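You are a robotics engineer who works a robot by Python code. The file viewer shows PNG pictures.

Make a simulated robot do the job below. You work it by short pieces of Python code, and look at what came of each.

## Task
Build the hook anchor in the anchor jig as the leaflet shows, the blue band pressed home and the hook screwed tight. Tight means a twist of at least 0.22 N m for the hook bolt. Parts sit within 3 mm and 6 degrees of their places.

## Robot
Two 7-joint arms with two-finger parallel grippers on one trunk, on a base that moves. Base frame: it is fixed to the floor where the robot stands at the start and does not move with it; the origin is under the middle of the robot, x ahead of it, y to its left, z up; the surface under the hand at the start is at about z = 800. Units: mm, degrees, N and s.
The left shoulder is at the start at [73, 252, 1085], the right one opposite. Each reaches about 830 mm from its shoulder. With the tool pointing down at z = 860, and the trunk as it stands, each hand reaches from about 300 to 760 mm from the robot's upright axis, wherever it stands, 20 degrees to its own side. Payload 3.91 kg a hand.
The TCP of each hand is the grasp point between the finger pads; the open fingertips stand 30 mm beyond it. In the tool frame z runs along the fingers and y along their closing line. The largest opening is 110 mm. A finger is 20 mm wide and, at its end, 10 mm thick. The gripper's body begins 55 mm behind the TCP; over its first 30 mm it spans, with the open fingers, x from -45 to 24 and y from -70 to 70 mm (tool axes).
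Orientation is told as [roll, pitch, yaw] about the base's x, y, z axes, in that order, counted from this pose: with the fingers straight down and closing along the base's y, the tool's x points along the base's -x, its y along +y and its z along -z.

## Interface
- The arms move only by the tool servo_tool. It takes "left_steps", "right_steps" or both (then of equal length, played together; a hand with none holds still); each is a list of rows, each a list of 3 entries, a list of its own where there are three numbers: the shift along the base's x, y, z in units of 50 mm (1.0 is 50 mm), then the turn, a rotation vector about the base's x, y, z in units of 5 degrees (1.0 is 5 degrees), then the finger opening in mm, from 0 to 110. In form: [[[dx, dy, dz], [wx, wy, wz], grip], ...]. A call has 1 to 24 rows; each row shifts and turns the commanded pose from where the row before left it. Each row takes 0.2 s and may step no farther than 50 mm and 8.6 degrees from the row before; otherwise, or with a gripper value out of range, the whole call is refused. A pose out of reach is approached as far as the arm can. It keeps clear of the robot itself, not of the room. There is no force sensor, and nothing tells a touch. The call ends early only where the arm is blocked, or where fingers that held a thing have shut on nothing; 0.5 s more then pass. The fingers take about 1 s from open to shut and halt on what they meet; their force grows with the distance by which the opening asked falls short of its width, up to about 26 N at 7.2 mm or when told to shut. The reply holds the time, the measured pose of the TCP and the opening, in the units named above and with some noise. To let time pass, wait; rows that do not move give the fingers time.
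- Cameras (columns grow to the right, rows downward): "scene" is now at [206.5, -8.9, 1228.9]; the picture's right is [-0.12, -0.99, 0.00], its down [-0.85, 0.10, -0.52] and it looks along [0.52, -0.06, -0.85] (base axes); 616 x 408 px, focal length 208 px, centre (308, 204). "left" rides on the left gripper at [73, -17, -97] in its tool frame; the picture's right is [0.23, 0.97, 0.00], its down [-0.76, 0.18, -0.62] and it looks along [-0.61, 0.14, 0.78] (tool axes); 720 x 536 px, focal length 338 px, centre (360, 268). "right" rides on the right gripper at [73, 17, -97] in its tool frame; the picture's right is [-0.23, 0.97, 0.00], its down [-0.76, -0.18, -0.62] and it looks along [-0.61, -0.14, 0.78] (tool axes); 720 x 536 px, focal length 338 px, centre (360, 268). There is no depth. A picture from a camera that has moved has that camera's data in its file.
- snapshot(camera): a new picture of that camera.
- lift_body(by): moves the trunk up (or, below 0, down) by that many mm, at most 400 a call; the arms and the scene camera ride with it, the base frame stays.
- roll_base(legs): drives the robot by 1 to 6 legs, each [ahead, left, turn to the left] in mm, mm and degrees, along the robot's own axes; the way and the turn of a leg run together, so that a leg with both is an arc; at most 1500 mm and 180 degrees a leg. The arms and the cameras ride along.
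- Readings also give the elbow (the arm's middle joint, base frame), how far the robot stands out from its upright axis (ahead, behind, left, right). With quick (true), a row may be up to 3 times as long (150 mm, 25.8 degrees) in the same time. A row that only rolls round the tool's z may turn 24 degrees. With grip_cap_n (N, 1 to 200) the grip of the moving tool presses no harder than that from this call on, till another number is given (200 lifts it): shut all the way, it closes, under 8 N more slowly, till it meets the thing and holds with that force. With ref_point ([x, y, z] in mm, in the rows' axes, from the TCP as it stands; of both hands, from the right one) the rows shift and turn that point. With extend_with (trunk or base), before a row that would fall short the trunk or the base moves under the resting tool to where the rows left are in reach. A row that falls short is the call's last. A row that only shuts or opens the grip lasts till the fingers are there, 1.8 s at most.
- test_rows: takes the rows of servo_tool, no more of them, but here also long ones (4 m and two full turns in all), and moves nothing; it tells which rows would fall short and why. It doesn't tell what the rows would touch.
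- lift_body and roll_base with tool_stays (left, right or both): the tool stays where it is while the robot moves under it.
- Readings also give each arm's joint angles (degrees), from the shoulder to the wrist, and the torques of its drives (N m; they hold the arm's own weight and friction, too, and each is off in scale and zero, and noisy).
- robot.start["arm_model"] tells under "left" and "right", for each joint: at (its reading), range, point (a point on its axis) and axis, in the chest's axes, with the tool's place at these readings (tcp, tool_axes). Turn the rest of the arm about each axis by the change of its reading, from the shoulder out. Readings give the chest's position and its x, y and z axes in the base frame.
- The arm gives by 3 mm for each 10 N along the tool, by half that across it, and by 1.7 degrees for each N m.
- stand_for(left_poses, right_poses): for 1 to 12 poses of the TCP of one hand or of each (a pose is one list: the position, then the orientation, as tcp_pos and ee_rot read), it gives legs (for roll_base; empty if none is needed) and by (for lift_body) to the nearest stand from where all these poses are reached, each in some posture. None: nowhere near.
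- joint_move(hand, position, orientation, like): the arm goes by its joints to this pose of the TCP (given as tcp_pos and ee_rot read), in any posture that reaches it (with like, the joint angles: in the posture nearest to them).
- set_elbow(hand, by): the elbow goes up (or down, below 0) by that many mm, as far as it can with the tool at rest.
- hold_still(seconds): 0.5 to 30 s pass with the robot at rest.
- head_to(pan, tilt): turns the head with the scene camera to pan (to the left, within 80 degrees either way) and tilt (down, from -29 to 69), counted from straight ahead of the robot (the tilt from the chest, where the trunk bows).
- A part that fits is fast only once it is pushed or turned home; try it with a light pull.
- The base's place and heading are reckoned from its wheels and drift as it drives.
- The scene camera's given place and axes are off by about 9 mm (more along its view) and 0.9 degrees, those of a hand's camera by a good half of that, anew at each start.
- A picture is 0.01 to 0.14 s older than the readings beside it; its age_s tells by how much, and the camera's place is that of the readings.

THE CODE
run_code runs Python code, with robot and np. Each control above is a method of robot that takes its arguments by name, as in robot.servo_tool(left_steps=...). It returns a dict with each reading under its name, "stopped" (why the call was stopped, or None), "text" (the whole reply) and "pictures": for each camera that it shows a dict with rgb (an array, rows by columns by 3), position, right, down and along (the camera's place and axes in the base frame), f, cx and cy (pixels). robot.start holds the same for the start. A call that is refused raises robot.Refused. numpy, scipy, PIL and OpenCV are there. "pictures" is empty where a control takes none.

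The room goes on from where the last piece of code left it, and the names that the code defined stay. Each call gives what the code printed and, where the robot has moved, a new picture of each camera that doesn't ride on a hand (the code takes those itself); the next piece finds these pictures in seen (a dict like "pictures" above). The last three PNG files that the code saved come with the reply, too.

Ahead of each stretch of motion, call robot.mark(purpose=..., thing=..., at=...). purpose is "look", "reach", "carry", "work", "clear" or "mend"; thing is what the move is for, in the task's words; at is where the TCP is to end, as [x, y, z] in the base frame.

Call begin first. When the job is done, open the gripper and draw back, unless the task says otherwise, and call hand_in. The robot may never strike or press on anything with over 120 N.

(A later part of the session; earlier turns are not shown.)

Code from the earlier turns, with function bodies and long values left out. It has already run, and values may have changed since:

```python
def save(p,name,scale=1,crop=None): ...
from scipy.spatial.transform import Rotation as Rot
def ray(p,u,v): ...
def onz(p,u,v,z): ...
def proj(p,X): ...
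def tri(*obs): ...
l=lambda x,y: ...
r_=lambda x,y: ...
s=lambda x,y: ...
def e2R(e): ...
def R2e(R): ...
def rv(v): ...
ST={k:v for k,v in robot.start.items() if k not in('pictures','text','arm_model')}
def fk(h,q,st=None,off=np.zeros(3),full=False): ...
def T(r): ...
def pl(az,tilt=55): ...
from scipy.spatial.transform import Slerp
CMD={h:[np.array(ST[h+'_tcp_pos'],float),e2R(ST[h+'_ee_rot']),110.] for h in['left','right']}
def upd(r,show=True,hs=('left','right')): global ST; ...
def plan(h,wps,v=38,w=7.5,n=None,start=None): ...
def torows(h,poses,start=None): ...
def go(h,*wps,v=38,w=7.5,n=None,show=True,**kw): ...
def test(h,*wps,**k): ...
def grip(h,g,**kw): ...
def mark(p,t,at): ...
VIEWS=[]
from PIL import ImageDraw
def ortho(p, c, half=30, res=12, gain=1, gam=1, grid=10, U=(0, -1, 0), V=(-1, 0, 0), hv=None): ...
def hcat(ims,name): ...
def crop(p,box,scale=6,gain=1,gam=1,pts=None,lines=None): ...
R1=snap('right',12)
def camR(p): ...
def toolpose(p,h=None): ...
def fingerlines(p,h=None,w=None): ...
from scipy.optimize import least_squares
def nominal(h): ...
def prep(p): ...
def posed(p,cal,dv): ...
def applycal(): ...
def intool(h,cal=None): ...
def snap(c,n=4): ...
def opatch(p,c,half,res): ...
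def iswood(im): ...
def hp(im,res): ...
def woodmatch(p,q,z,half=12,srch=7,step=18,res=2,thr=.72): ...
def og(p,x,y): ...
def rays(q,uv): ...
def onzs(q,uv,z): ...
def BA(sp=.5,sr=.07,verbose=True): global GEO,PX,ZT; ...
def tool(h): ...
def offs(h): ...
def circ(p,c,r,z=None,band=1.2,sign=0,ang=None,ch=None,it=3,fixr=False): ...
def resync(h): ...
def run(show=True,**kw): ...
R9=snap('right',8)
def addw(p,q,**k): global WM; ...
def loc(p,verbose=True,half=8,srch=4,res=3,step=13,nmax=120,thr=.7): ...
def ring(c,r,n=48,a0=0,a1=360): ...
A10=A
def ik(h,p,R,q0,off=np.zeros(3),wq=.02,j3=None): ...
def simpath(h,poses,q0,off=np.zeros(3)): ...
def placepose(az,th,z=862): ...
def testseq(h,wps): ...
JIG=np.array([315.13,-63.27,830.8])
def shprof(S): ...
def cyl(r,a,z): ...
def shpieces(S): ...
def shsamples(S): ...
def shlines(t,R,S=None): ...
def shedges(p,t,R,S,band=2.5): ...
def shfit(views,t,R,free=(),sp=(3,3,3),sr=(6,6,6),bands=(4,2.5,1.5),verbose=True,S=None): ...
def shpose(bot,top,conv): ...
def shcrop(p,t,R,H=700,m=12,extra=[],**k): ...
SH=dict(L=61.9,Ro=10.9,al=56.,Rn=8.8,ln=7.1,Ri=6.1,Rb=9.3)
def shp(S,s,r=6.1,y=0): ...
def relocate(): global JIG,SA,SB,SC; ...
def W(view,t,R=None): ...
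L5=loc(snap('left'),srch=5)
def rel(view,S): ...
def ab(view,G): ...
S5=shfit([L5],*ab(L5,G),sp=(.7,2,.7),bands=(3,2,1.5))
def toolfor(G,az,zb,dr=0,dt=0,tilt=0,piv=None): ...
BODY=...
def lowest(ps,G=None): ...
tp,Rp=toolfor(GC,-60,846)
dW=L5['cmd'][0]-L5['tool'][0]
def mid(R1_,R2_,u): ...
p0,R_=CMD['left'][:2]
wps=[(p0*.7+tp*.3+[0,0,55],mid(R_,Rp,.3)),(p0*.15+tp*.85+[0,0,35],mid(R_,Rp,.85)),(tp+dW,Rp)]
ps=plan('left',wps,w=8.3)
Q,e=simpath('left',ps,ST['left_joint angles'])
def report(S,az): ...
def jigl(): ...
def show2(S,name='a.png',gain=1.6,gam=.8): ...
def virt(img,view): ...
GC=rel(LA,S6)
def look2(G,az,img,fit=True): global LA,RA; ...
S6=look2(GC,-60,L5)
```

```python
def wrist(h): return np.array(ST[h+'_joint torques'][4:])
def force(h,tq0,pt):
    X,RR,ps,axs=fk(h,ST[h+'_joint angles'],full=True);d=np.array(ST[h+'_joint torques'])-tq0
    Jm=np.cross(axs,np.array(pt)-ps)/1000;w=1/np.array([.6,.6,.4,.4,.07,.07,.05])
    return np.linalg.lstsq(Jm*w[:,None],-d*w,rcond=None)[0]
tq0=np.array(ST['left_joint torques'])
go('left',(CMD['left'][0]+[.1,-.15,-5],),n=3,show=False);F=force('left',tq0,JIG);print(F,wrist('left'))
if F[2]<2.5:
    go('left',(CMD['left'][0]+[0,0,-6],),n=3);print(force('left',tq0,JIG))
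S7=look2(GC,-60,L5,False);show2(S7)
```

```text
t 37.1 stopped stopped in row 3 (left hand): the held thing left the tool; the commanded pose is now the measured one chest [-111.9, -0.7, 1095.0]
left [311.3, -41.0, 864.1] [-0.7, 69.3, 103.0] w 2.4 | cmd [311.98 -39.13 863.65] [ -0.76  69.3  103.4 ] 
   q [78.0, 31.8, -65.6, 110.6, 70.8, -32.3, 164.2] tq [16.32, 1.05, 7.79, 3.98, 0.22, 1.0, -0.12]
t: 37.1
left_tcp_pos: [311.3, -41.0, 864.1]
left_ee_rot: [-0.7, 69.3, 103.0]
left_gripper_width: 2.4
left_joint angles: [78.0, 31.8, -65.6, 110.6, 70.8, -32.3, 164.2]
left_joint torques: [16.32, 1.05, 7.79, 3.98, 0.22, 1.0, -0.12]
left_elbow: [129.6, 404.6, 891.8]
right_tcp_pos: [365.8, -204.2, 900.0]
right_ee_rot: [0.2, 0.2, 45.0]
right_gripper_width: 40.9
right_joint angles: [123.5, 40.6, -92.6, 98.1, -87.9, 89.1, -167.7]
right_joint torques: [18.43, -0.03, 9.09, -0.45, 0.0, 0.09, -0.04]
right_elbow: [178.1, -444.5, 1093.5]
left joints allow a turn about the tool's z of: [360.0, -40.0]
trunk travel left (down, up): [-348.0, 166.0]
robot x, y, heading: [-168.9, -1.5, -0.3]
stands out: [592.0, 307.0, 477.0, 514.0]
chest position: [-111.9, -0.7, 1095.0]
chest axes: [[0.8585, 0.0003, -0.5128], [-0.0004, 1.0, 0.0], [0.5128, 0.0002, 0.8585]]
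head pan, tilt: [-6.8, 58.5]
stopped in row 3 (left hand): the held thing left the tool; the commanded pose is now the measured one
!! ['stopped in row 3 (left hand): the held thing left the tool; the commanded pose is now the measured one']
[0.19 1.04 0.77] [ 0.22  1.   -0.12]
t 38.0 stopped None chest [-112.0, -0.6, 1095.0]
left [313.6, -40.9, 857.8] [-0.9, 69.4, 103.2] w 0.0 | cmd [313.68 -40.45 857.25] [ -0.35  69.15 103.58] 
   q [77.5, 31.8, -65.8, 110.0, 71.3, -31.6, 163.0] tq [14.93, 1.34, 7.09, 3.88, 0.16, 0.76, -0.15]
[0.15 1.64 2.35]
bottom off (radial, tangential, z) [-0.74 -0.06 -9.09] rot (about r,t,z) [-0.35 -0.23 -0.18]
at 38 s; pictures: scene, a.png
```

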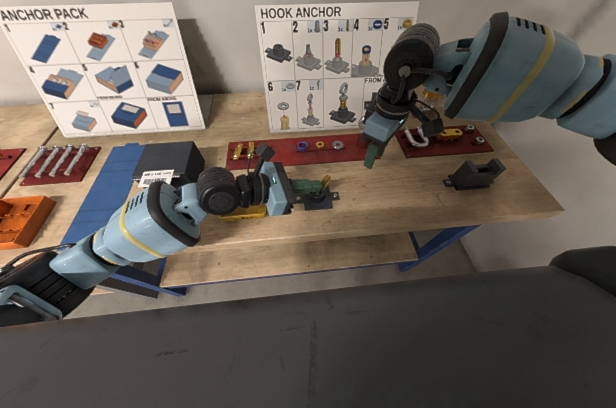

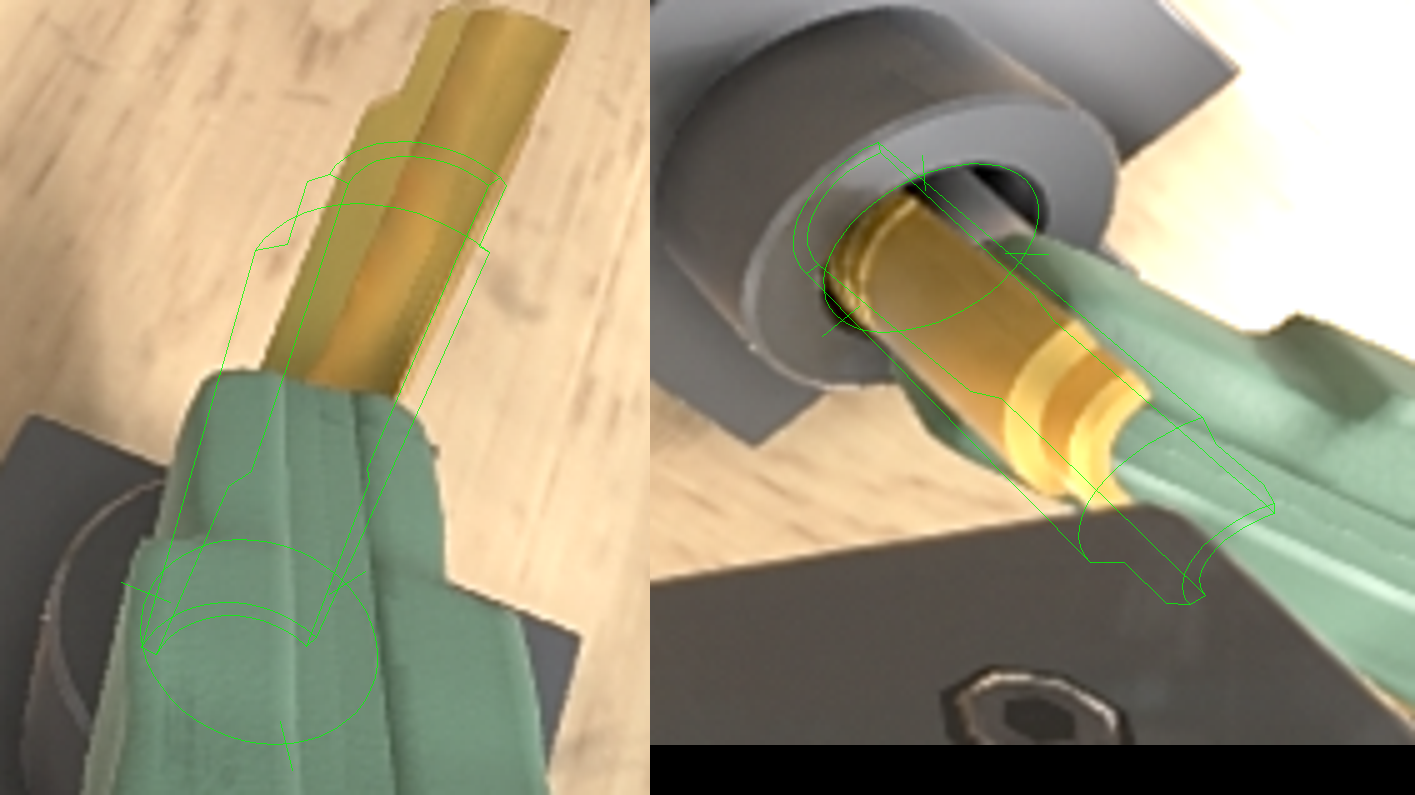

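```python
class Halt(Exception): pass
_run=run
def run(show=True,**kw):
    r=_run(show=show,**kw)
    if r['stopped']: raise Halt(r['stopped'])
    return r
def slotpose(az,zb,dr=0,tilt=0,dt=0,tr=0):
    Rs=rv([0,0,az]);ts=np.array([JIG[0],JIG[1],zb])+Rs@[dr,dt,0];pv=ts+Rs@[10,0,0];Rt=rv(Rs[:,1]*tilt+Rs[:,0]*tr);return pv+Rt@(ts-pv),Rt@Rs
hcat([crop(LA,(320,110,450,290),5,gain=1.5,gam=.8),crop(RA,(575,185,695,295),8,gain=1.5,gam=.8)],'a.png')
crop(snap('scene',6),(290,160,350,215),14,gain=1.3).save('b.png')
print(LA['tool'][0],np.array([[10,0,31],[-10,0,31]])@LA['tool'][1].T+LA['tool'][0]-JIG)
```

```text
[311.8  -40.01 857.82] [[ 3.82 -8.8  25.42]
 [ 2.17 -1.94  6.7 ]]
at 38 s; pictures: a.png, b.png
```

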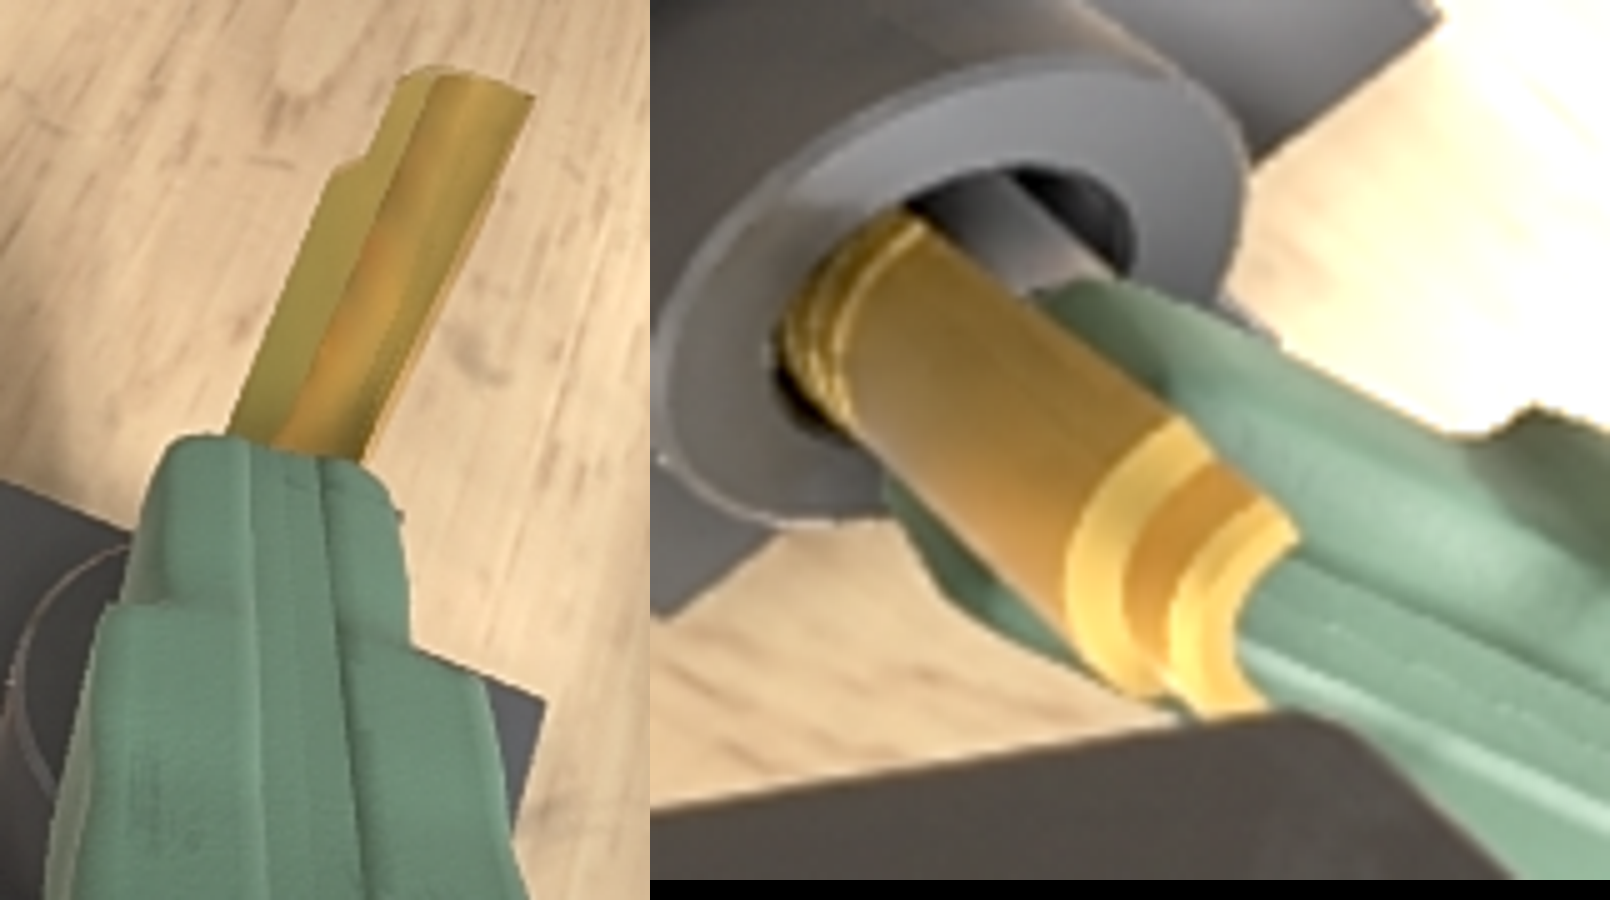

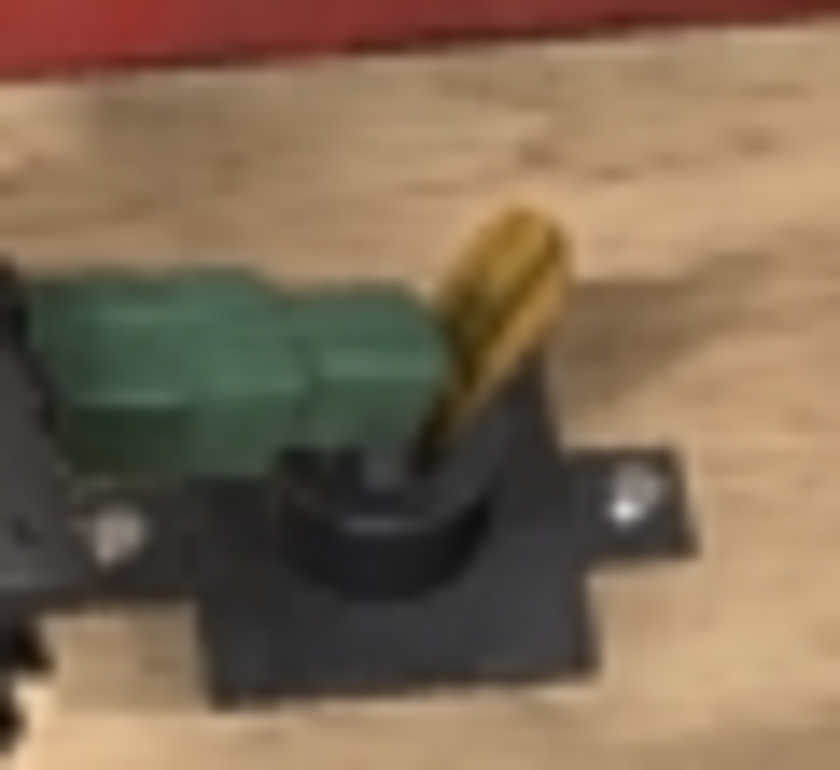

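```python
def ptfit(obs,t,R):
    def pose(x): return t+x[:3],rv(x[3:])@R
    f=lambda x:np.r_[np.concatenate([proj(p,pose(x)[0]+pose(x)[1]@P)-uv for p,P,uv in obs]),x/50]
    so=least_squares(f,np.zeros(6));print('pt res',so.fun[:-6]);return pose(so.x)
al=SH['al'];Ls=SH['L']
lc=lambda x,y:np.array([320+x/5,110+y/5]);rc=lambda x,y:np.array([575+(x-650)/8,185+y/8])
obs=[(LA,cyl(10.9,al,53),lc(332,177)),(LA,cyl(8.8,al,60.6),lc(400,85)),(LA,cyl(6.1,al,Ls),lc(440,77)),(LA,cyl(6.1,-al,Ls),lc(533,97)),(RA,cyl(6.1,-al,Ls),rc(1297,540)),(RA,cyl(10.9,-al,53),rc(1175,417)),(RA,cyl(10.9,-al,14),rc(925,228))]
S8=ptfit(obs,*slotpose(-60,824,0,15));report(S8,-60)
S8=shfit([LA,RA],*S8,sp=(1,1,1),sr=(2,2,2),bands=(1.5,1.2));report(S8,-60);show2(S8)
for r_,a,z in[(10.9,-al,0),(10.9,al,0),(9.3,-al,0),(9.3,al,0),(9.3,0,0),(10.9,0,0),(10.9,0,10),(6.1,0,Ls),(10.9,al,53),(10.9,-al,53)]:
    X=S8[0]+S8[1]@cyl(r_,a,z)-JIG;print((r_,a,z),'r %.1f az %.1f z %.1f'%(np.hypot(*X[:2]),np.degrees(np.arctan2(X[1],X[0])),X[2]))
t,R=LA['tool'];print([(R.T@(S8[0]+S8[1]@cyl(6.1,a,z)-t)) for a in(-al,al) for z in(31,35)])
```

```text
pt res [-0.1  -0.34 -0.23 -0.08  0.12  0.55 -0.18 -0.34  0.51 -0.41 -0.37  0.11  0.16 -0.03]
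bottom off (radial, tangential, z) [-3.49  2.94 -5.48] rot (about r,t,z) [14.98 15.35 17.78]
n [0, 58] res 0.23 t [315.19 -59.23 827.62] axis [-0.048, -0.384, 0.922] convex [0.709, -0.663, -0.239] dx [-0.02  0.17 -0.22  1.55  0.33 -3.15] sd [0.35 0.44 0.91 0.49 0.36 0.61]
bottom off (radial, tangential, z) [-4.    3.85 -5.35] rot (about r,t,z) [16.01 16.31 14.51]
(10.9, -56.0, 0) r 6.8 az -112.3 z -7.4
(10.9, 56.0, 0) r 11.4 az 27.8 z -1.9
(9.3, -56.0, 0) r 5.3 az -115.3 z -6.8
(9.3, 56.0, 0) r 10.0 az 30.6 z -2.1
(9.3, 0, 0) r 6.6 az -23.3 z -5.4
(10.9, 0, 0) r 8.1 az -27.0 z -5.8
(10.9, 0, 10) r 10.1 az -48.2 z 3.4
(6.1, 0, 61.9) r 24.3 az -88.1 z 52.4
(10.9, 56.0, 53) r 16.8 az -63.3 z 47.0
(10.9, -56.0, 53) r 27.1 az -100.9 z 41.5
[array([ 8.93,  8.01, 34.87]), array([12.89,  8.55, 34.92]), array([10.17, -0.46, 29.47]), array([14.13,  0.09, 29.52])]
at 38 s; pictures: a.png
```

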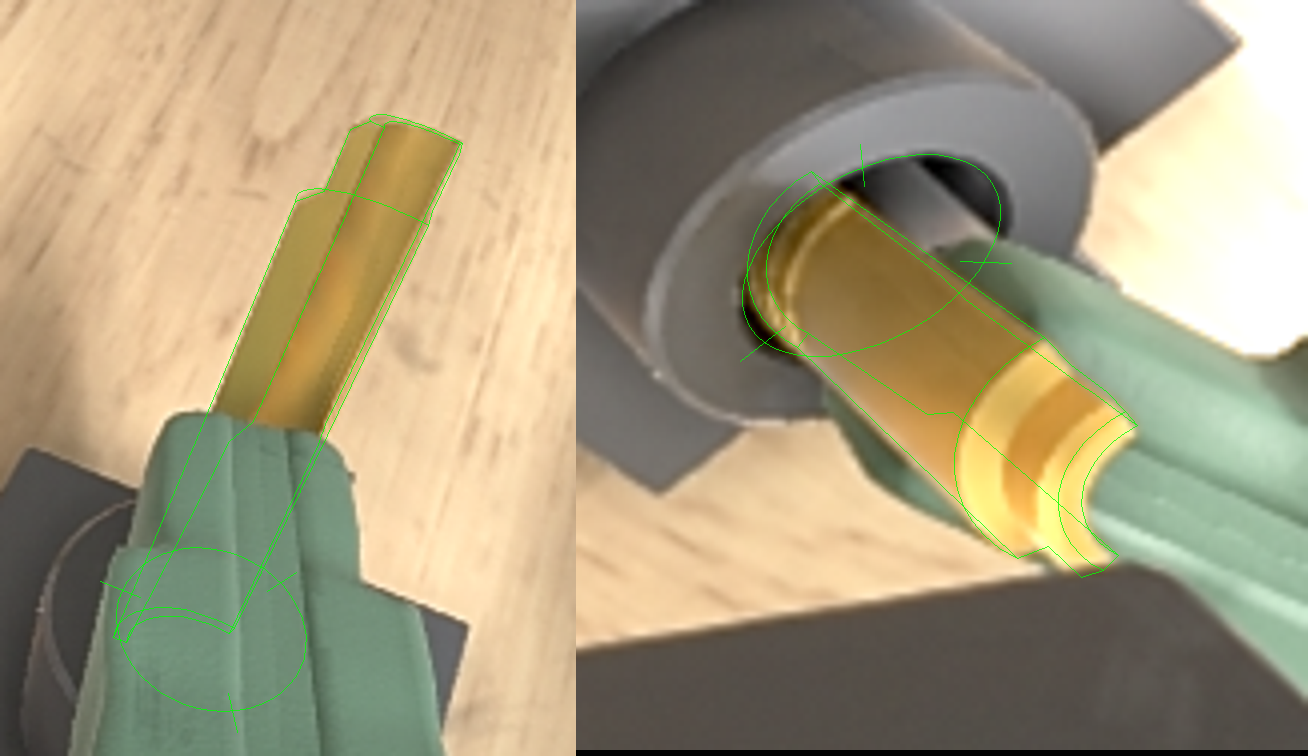

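```python
def grasp(th,sc,h,side):
    """shell pose in the tool frame; side=+1: tool on the hollow side, -1: on the back"""
    c,s_=np.cos(np.radians(th)),np.sin(np.radians(th));z=np.array([side*c,0,-s_]);x=np.array([side*s_,0,c]);R=np.array([x,np.cross(z,x),z]).T
    t=np.array([6.1+side*h,0,SH['L']-sc])-R@[10,0,31];return -R.T@t,R.T
def toolat(S,G): R=S[1]@G[1].T;return S[0]-R@G[0],R
S8=ptfit(obs,*slotpose(-60,824,0,15))
for th in(30,40,50):
    G=grasp(th,25-8/np.tan(np.radians(th)),8,1);tg,Rg=toolat(S8,G);tp,Rp=toolfor(G,-60,812)
    Q,e=simpath('left',plan('left',[(tg,Rg)]),ST['left_joint angles']);Q2,e2=simpath('left',plan('left',[(tp,Rp)],start=[tg,Rg,0]),Q[-1])
    print(th,tg,R2e(Rg),Q[-1].round(),round(e,1),Q2[-1].round(),round(e2,1),fk('left',Q2[-1],full=True)[2][3]);testseq('left',[(tg,Rg),(tp,Rp)])
```

```text
pt res [-0.1  -0.34 -0.23 -0.08  0.12  0.55 -0.18 -0.34  0.51 -0.41 -0.37  0.11  0.16 -0.03]
30 [299.13 -70.18 884.79] [-24.06  44.24 118.71] [ 46. -17. -40. 119. -12. -93. 164.] 0.0 [ 44.  -8. -25. 119.  29. -81. 155.] 0.0 [  5.7  194.69 771.19]
every row is in reach
40 [300.34 -71.63 885.46] [-20.89  35.   123.67] [  52.  -20.  -41.  114.  -15. -104.  166.] 0.0 [ 49. -10. -26. 117.  24. -93. 158.] 0.0 [ 32.08 179.78 784.08]
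every row is in reach
50 [302.19 -74.07 886.97] [-18.9   25.59 127.61] [  57.  -23.  -40.  107.  -16. -113.  167.] 0.1 [  55.  -12.  -28.  114.   20. -103.  161.] 0.0 [ 59.57 166.27 800.95]
left hand would fall short: row 1 (row 1: the arm would meet the robot's body; short by 5.0 mm and 7.0 degrees; another posture of the arm reaches the last pose; with extend_with the robot looks for a place from which the rows are in reach)
at 38 s; pictures: scene
```

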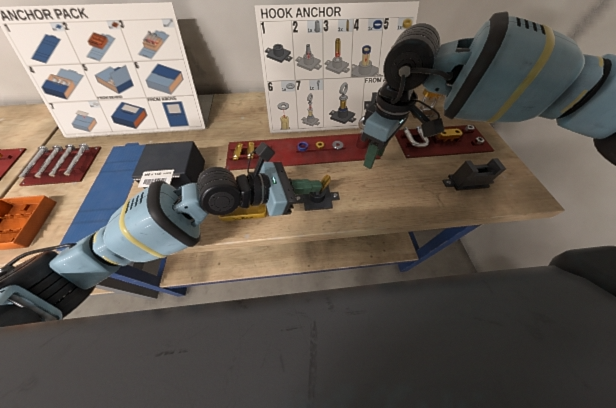

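```python
p0,R_=CMD['left'][:2];zt=R_[:,2]
mark('mend','brass shell',p0-zt*110+[0,0,22])
ps=plan('left',[(p0-zt*8+[0,0,2],R_,0)],n=3);ps+=plan('left',[(p0-zt*110+[0,0,22],R_,45)],start=ps[-1])
run(left=ps)
LA=loc(snap('left'),srch=6);RA=loc(snap('right'),srch=5)
show2(S8)
hcat([crop(LA,(320,110,430,230),7,gain=1.8,gam=.8),crop(RA,(575,185,695,295),7,gain=1.5,gam=.8)],'b.png')
```

```text
t 39.8 stopped None chest [-111.9, -0.7, 1095.3]
left [286.8, 57.5, 917.3] [-1.0, 69.1, 103.1] w 45.1 | cmd [288.89  59.32 918.4 ] [ -0.35  69.15 103.58] 
   q [78.3, 50.4, -59.0, 124.2, 86.1, -33.6, 158.9] tq [13.5, 3.91, 8.2, 2.58, 0.37, 0.9, -0.15]
loc n 251 dv [-1.28 -1.23 -0.07  0.01  0.04 -0.1 ] res px 0.09 tool [285.37  58.7  917.16] [ -0.54  69.06 103.57]
loc n 162 dv [-1.07  0.88 -0.77 -0.01  0.    0.05] res px 0.19 tool [ 364.72 -203.21  900.6 ] [ 0.22  0.14 44.98]
at 40 s; pictures: scene, a.png, b.png
```

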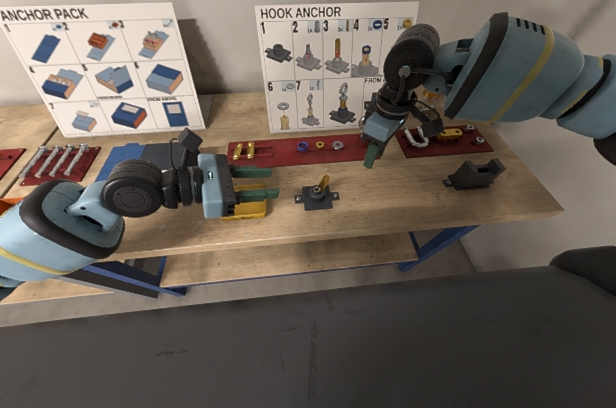

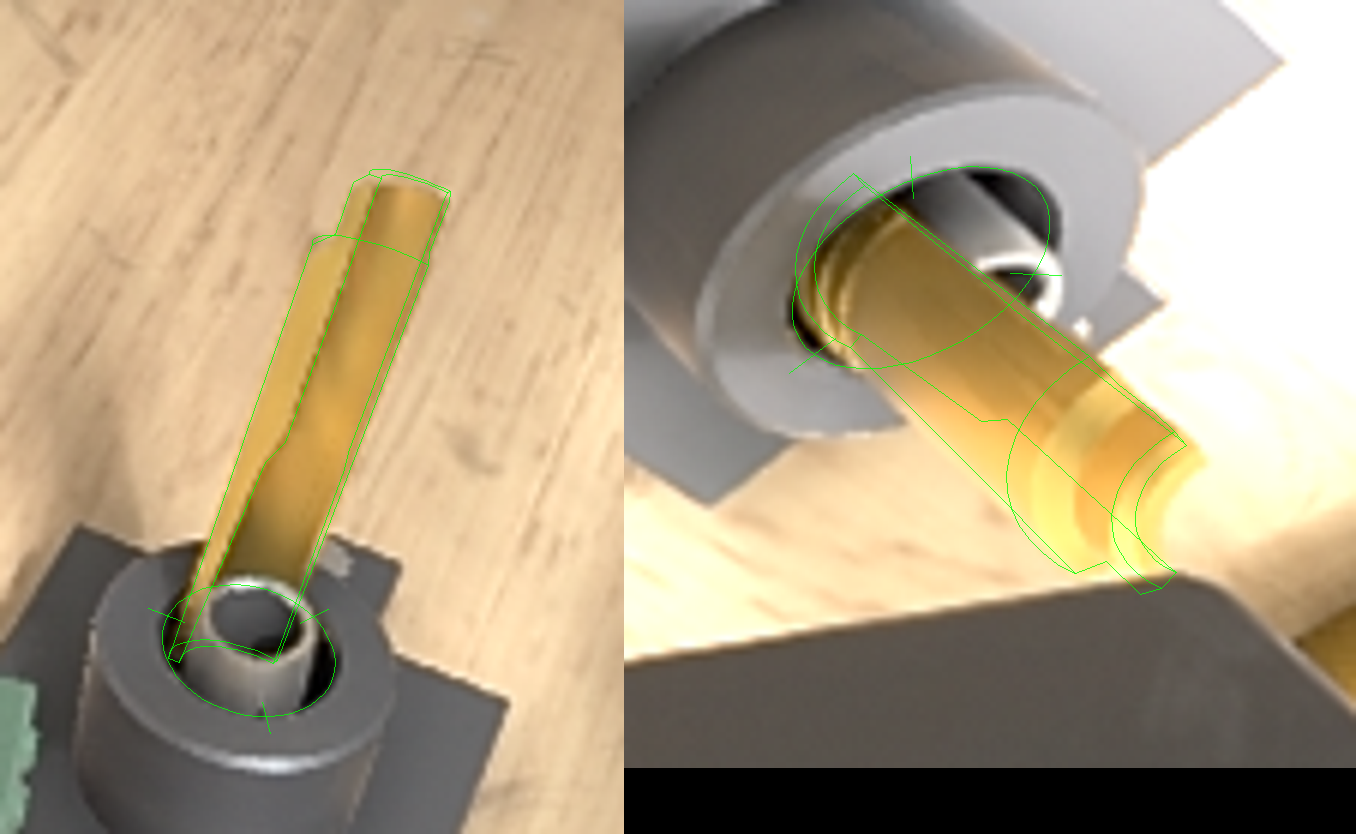

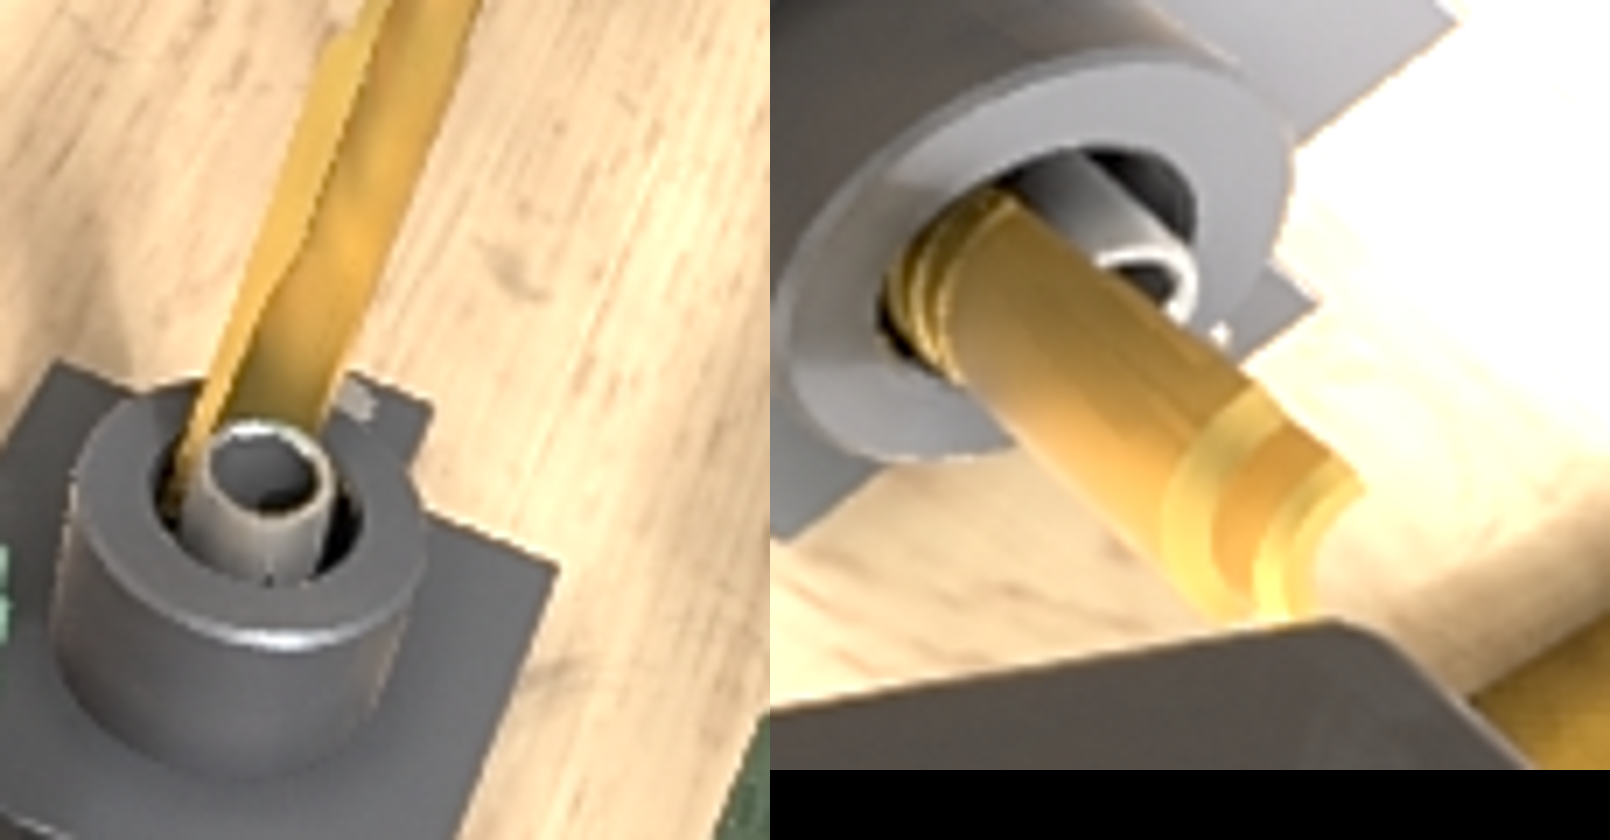

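```python
def shbox(p,t,R,H,m):
    uv=proj(p,np.vstack(shlines(t,R)));b=np.r_[np.floor(uv.min(0))-m,np.ceil(uv.max(0))+m];return b[:2],max(1,int(H/max(b[3]-b[1],b[2]-b[0])))
o,sc=shbox(LA,*S8[:2],900,28)
lc=lambda x,y:np.array([320+x/7,110+y/7]);rc=lambda x,y:np.array([575+(x-770)/7,185+y/7])
obs=[(LA,cyl(10.9,al,53),lc(330,45)),(LA,cyl(6.1,al,Ls),o+np.array([378,185])/sc),(LA,cyl(6.1,-al,Ls),o+np.array([450,199])/sc),(LA,cyl(6.1,al,31),lc(300,255)),(RA,cyl(6.1,-al,Ls),rc(1366,485)),(RA,cyl(10.9,-al,53),rc(1256,381)),(RA,cyl(10.9,-al,14),rc(1020,205))]
S9=ptfit(obs,*S8[:2]);report(S9,-60)
S9=shfit([LA,RA],*S9,sp=(.5,.5,.5),sr=(1.5,1.5,1.5),bands=(1.5,1.2));report(S9,-60);show2(S9,'b.png',gain=1.1,gam=1)
LA9,RA9=LA,RA
def topgrasp(stip,rc_,side=-1):
    x=np.array([side,0,0.]);z=np.array([0,0,-1.]);R=np.array([x,np.cross(z,x),z]).T;t=np.array([rc_,0,SH['L']-stip+31]);return -R.T@t,R.T
GT=topgrasp(26,6.1);tg,Rg=toolat(S9,GT);print(tg,R2e(Rg))
pre=tg-Rg[:,2]*34
wps=[(CMD['right'][0]*.5+pre*.5+[0,-10,28],mid(CMD['right'][1],Rg,.6),36),(*W(RA,pre,Rg),34)]
test('right',*wps)
mark('mend','brass shell',tg)
go('right',*wps)
RA=loc(snap('right'),srch=5);LA=loc(snap('left'),srch=5)
S9=shfit([LA9,RA9,RA],*S9[:2],sp=(1,1,1),sr=(2,2,2),bands=(2,1.5,1.2));report(S9,-60);show2(S9,gain=1.2,gam=.9)
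```

```text
pt res [-0.32 -1.09  0.36 -0.31 -0.42 -0.53 -0.46  1.8   0.62 -0.03 -0.38 -0.33 -0.12 -0.18]
bottom off (radial, tangential, z) [-3.38  3.01 -5.33] rot (about r,t,z) [14.23 13.92 17.31]
n [55, 63] res 0.27 t [314.67 -60.67 827.27] axis [-0.046, -0.331, 0.943] convex [0.741, -0.644, -0.19] dx [ 0.03 -0.02  0.15 -0.06 -0.47  0.05] sd [0.17 0.18 0.44 0.38 0.33 0.43]
bottom off (radial, tangential, z) [-3.03  3.02 -5.25] rot (about r,t,z) [14.25 13.44 17.31]
[316.11 -86.73 889.17] [ 16.26  10.93 -40.96]
every row is in reach
t 42.9 stopped None chest [-112.2, -0.4, 1092.9]
right [316.9, -98.2, 920.7] [16.2, 11.2, -41.0] w 34.9 | cmd [314.58 -99.28 922.68] [ 16.18  10.92 -40.89] 
   q [123.4, 39.9, -90.2, 110.9, -83.7, 71.5, -66.9] tq [17.49, -0.16, 8.97, 0.0, 0.0, -0.26, -0.07]
loc n 116 dv [-1.64  1.82  0.23  0.02  0.02 -0.02] res px 0.17 tool [314.39 -98.42 920.77] [ 16.11  11.16 -41.27]
loc n 202 dv [-1.11 -1.3  -0.29  0.    0.06 -0.11] res px 0.09 tool [285.74  58.09 916.88] [ -0.48  69.09 103.56]
n [67, 55, 65] res 0.26 t [314.66 -61.38 825.92] axis [-0.045, -0.305, 0.951] convex [0.744, -0.645, -0.172] dx [ 0.09 -0.09 -0.93 -1.2  -1.    0.32] sd [0.06 0.05 0.09 0.15 0.16 0.41]
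bottom off (radial, tangential, z) [-2.39  2.67 -6.44] rot (about r,t,z) [13.25 12.23 17.62]
at 43 s; pictures: scene, b.png, a.png
```

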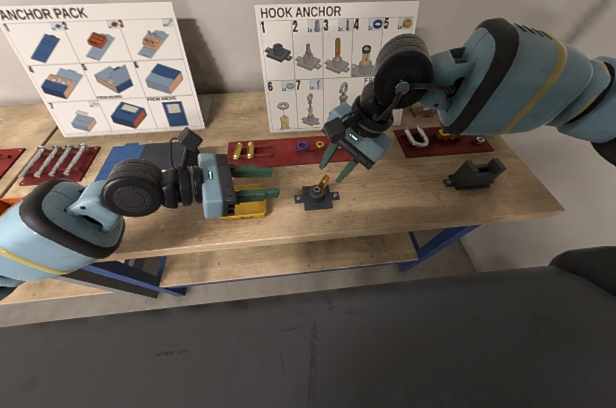

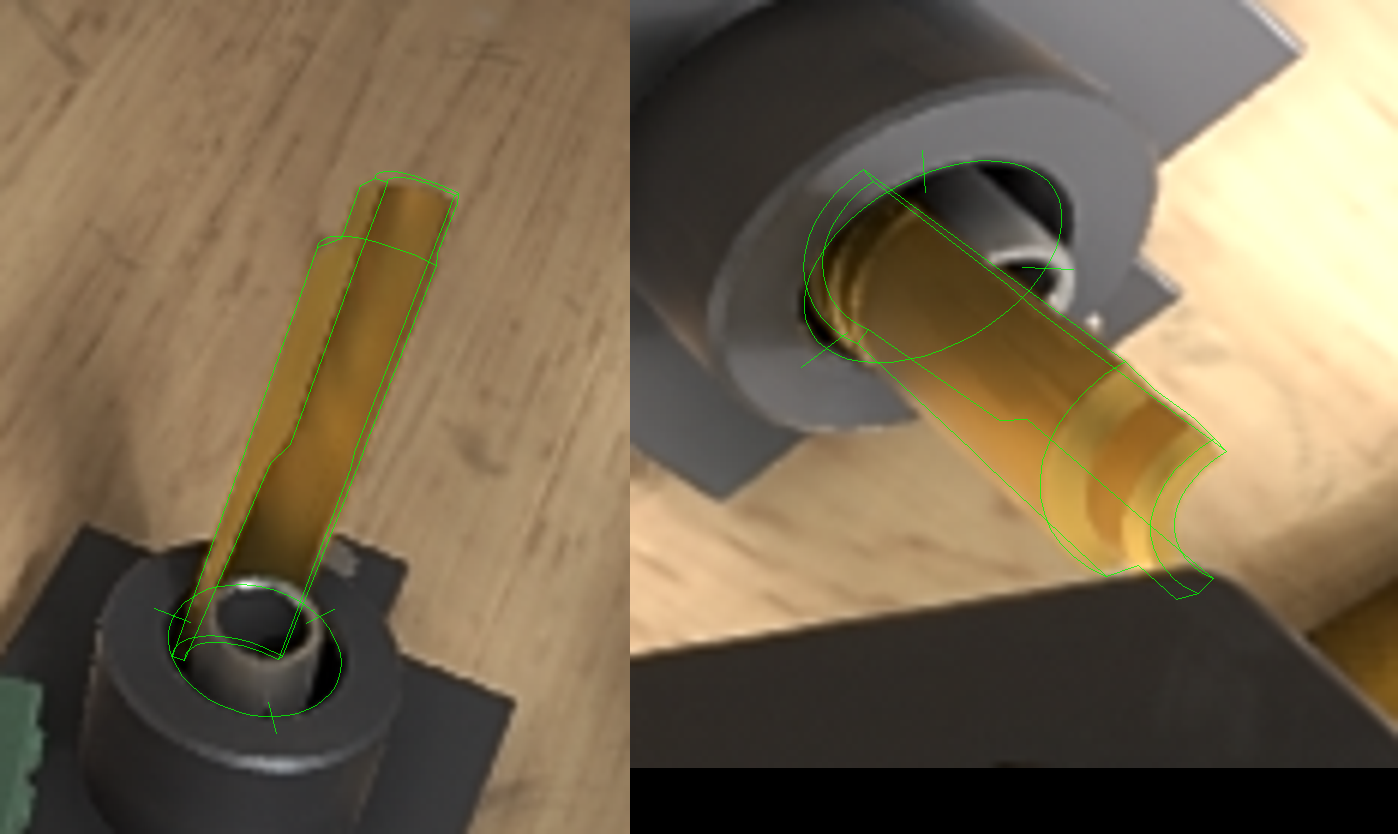

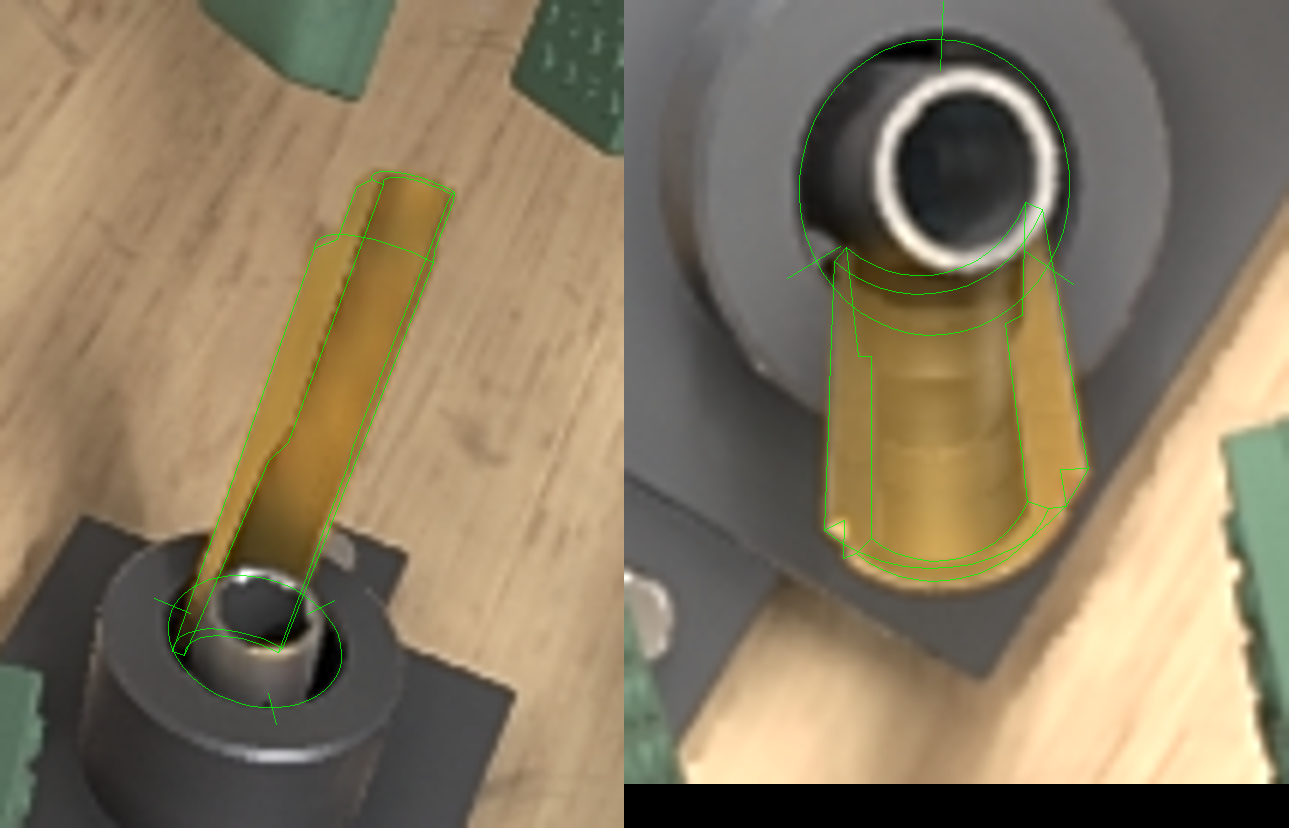

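```python
tg,Rg=toolat(S9,GT);tg=tg+Rg[:,0]*-.4
ps=plan('right',[(*W(RA,tg,Rg),26)],n=5);e=ps[-1]
run(right=ps+[e],show=False)
RA=loc(snap('right'),srch=5);print('err (tool axes)',Rg.T@(RA['tool'][0]-tg))
c=W(RA,tg,Rg) if abs((Rg.T@(RA['tool'][0]-tg))[1])>.6 else CMD['right'][:2]
run(right=[(*c,26),(*c,0),(*c,0),(*c,0)],grip_cap_n=12)
RA=loc(snap('right'),srch=5);LA=loc(snap('left'),srch=5)
S10=shfit([LA,RA],*S9[:2],sp=(1,1,1),sr=(2,2,2),bands=(2,1.5,1.2));report(S10,-60);show2(S10,gain=1.2,gam=.9)
```

```text
loc n 95 dv [-1.18  1.47  0.1   0.04 -0.02  0.01] res px 0.19 tool [316.56 -85.5  888.99] [ 15.03   9.85 -40.9 ]
err (tool axes) [ 0.35  0.53 -0.37]
t 45.6 stopped None chest [-112.2, -0.3, 1092.9]
right [318.2, -86.7, 888.1] [15.1, 9.9, -40.4] w 16.7 | cmd [316.69 -86.84 890.36] [ 15.13   9.65 -40.54] 
   q [120.7, 36.9, -92.3, 109.4, -87.8, 70.1, -66.3] tq [17.41, 0.01, 9.32, -0.22, 0.1, -0.27, -0.08]
loc n 100 dv [-0.33  1.45  0.23  0.03 -0.03  0.  ] res px 0.21 tool [316.72 -85.75 888.79] [ 15.     9.87 -40.57]
loc n 171 dv [-1.18 -1.25 -0.03  0.01  0.04 -0.11] res px 0.10 tool [285.72  58.13 916.93] [ -0.54  69.09 103.5 ]
n [31, 34] res 0.17 t [314.73 -61.17 825.64] axis [-0.041, -0.297, 0.954] convex [0.736, -0.655, -0.172] dx [-0.14  0.34 -0.32 -0.5  -0.18 -0.72] sd [0.29 0.12 0.6  0.19 0.3  0.8 ]
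bottom off (radial, tangential, z) [-2.5   2.73 -6.72] rot (about r,t,z) [12.69 12.06 16.94]
at 46 s; pictures: scene, a.png
```

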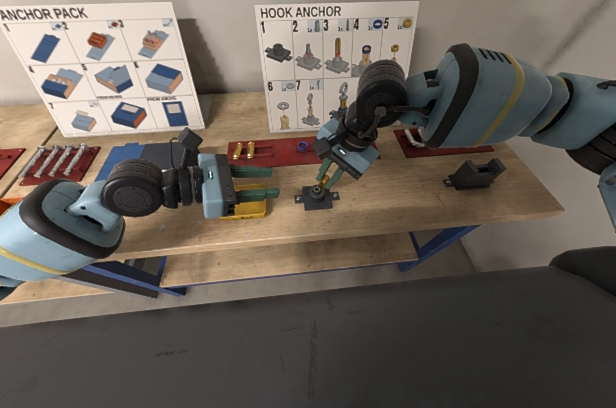

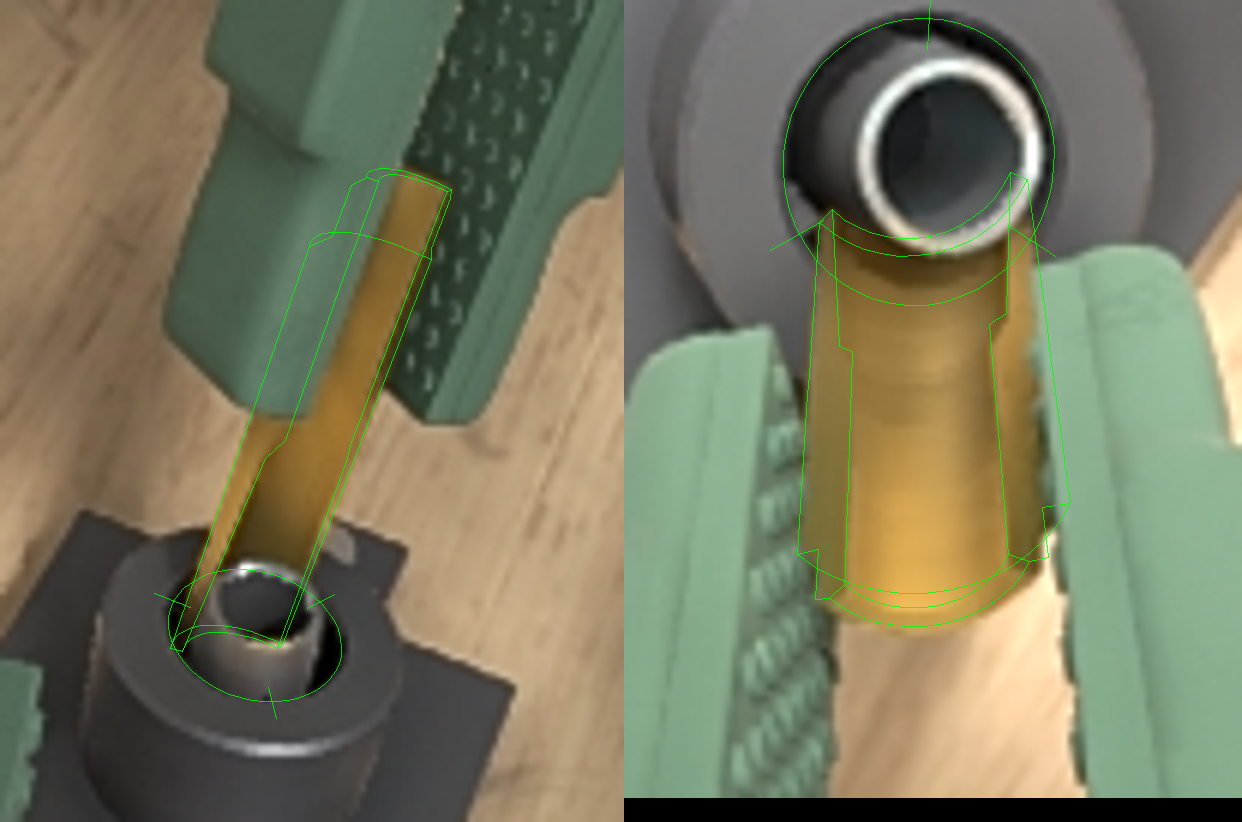

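```python
GR=rel(RA,S10)
def objpath(view,G,S1,n,piv=(9,0,3),lift=(0,0,0),g=0):
    S0_=ab(view,G);piv=np.array(piv,float);a=S0_[0]+S0_[1]@piv;b=S1[0]+S1[1]@piv;out=[]
    for u in (np.arange(n)+1)/n:
        R=mid(S0_[1],S1[1],u);c=a+(b-a)*u+np.array(lift)*np.sin(np.pi*u**.7);out.append((*W(view,*toolat((c-R@piv,R),G)),g))
    return out
mark('mend','brass shell',toolfor(GR,-60,810)[0])
run(right=objpath(RA,GR,slotpose(-60,832.5,.1),8,lift=(0,0,2.5)))
RA=loc(snap('right',8),srch=5);LA=loc(snap('left',8),srch=5)
report(ab(RA,GR),-60)
S11=shfit([LA,RA],*ab(RA,GR),sp=(1,1,1),sr=(2,2,2),bands=(2,1.5,1.2));report(S11,-60);show2(S11,gain=1.5,gam=.8)
print(circ(RA,PX['conej'],7.3,sign=-1,band=.8)[0]-PX['conej'],circ(LA,PX['conej'],7.3,sign=-1,band=.8)[0]-PX['conej'])
```

```text
t 47.7 stopped None chest [-112.2, -0.4, 1092.9]
right [319.8, -70.2, 899.6] [0.7, 0.1, -59.0] w 16.7 | cmd [318.92 -69.9  901.53] [  0.57   0.08 -58.94] 
   q [126.8, 24.5, -96.1, 101.7, -85.9, 84.7, -44.2] tq [18.19, 0.68, 9.31, -0.85, 0.03, -0.03, -0.08]
loc n 78 dv [-1.06  1.61 -0.79  0.03  0.03 -0.09] res px 0.17 tool [318.78 -69.48 900.16] [  0.74   0.11 -59.17]
loc n 162 dv [-2.21 -0.36 -0.33  0.01  0.05 -0.05] res px 0.11 tool [285.74  58.11 916.94] [ -0.49  69.1  103.54]
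bottom off (radial, tangential, z) [ 0.75 -0.06  1.89] rot (about r,t,z) [ 0.37 -0.12 -0.23]
n [41, 50] res 0.25 t [316.02 -63.81 832.78] axis [-0.008, 0.011, 1.0] convex [0.512, -0.859, 0.013] dx [-0.12  0.07  0.17 -0.3  -0.63  1.03] sd [0.3  0.11 0.34 0.17 0.3  0.96]
bottom off (radial, tangential, z) [ 1.01 -0.14  2.09] rot (about r,t,z) [ 0.06 -0.75  0.8 ]
[-0.22  0.26  0.  ] [-0.33  0.52  0.  ]
at 48 s; pictures: scene, a.png
```

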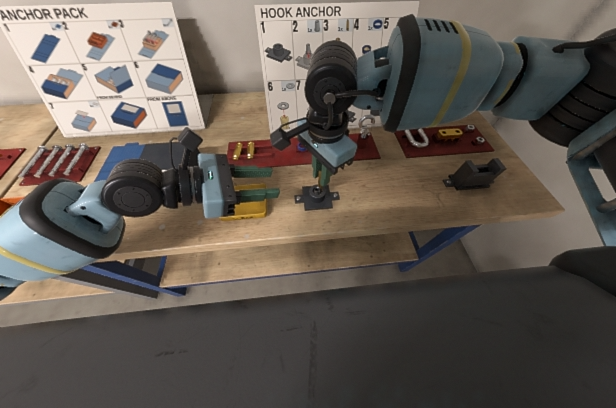

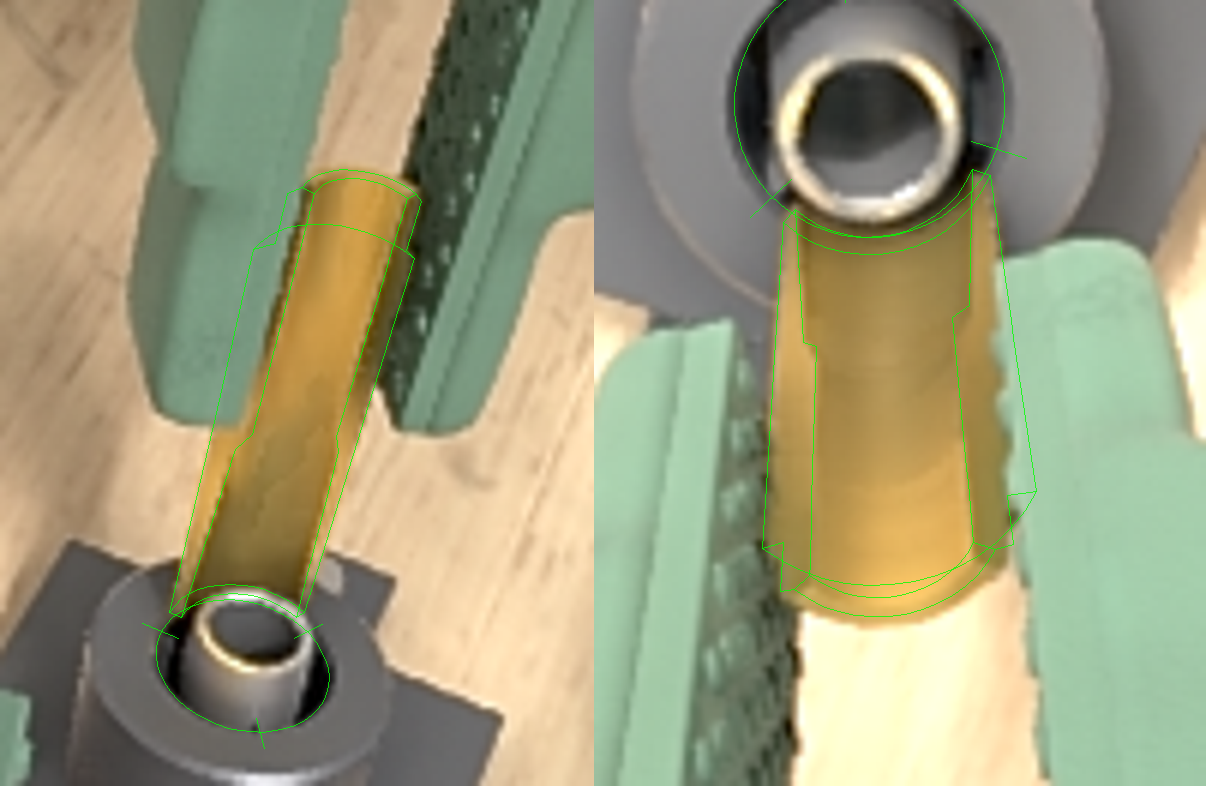

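```python
rs=[p for p in VIEWS if p['cam']=='right'][-4:]
def bore(p,z=-4,g=4):
    im=ortho(p,JIG+[0,0,z],14,19,gain=g,gam=.7,grid=0);d=ImageDraw.Draw(im,'RGBA')
    for Ln in [ring([0,0,0],11.3)]+[np.array([cyl(6,a,0),cyl(8,a,0)]) for a in(0,120,240)]+[np.array([cyl(12.5,a,0),cyl(14,a,0)]) for a in(0,120,240)]: d.line([((14-q[1])*19,(14-q[0])*19) for q in Ln],fill=(0,255,0,150))
    return im
hcat([bore(R1),bore(rs[0]),bore(rs[2])],'a.png');hcat([bore(rs[3]),bore(A10),bore(R9)],'b.png')
```

```text
at 48 s; pictures: a.png, b.png
```

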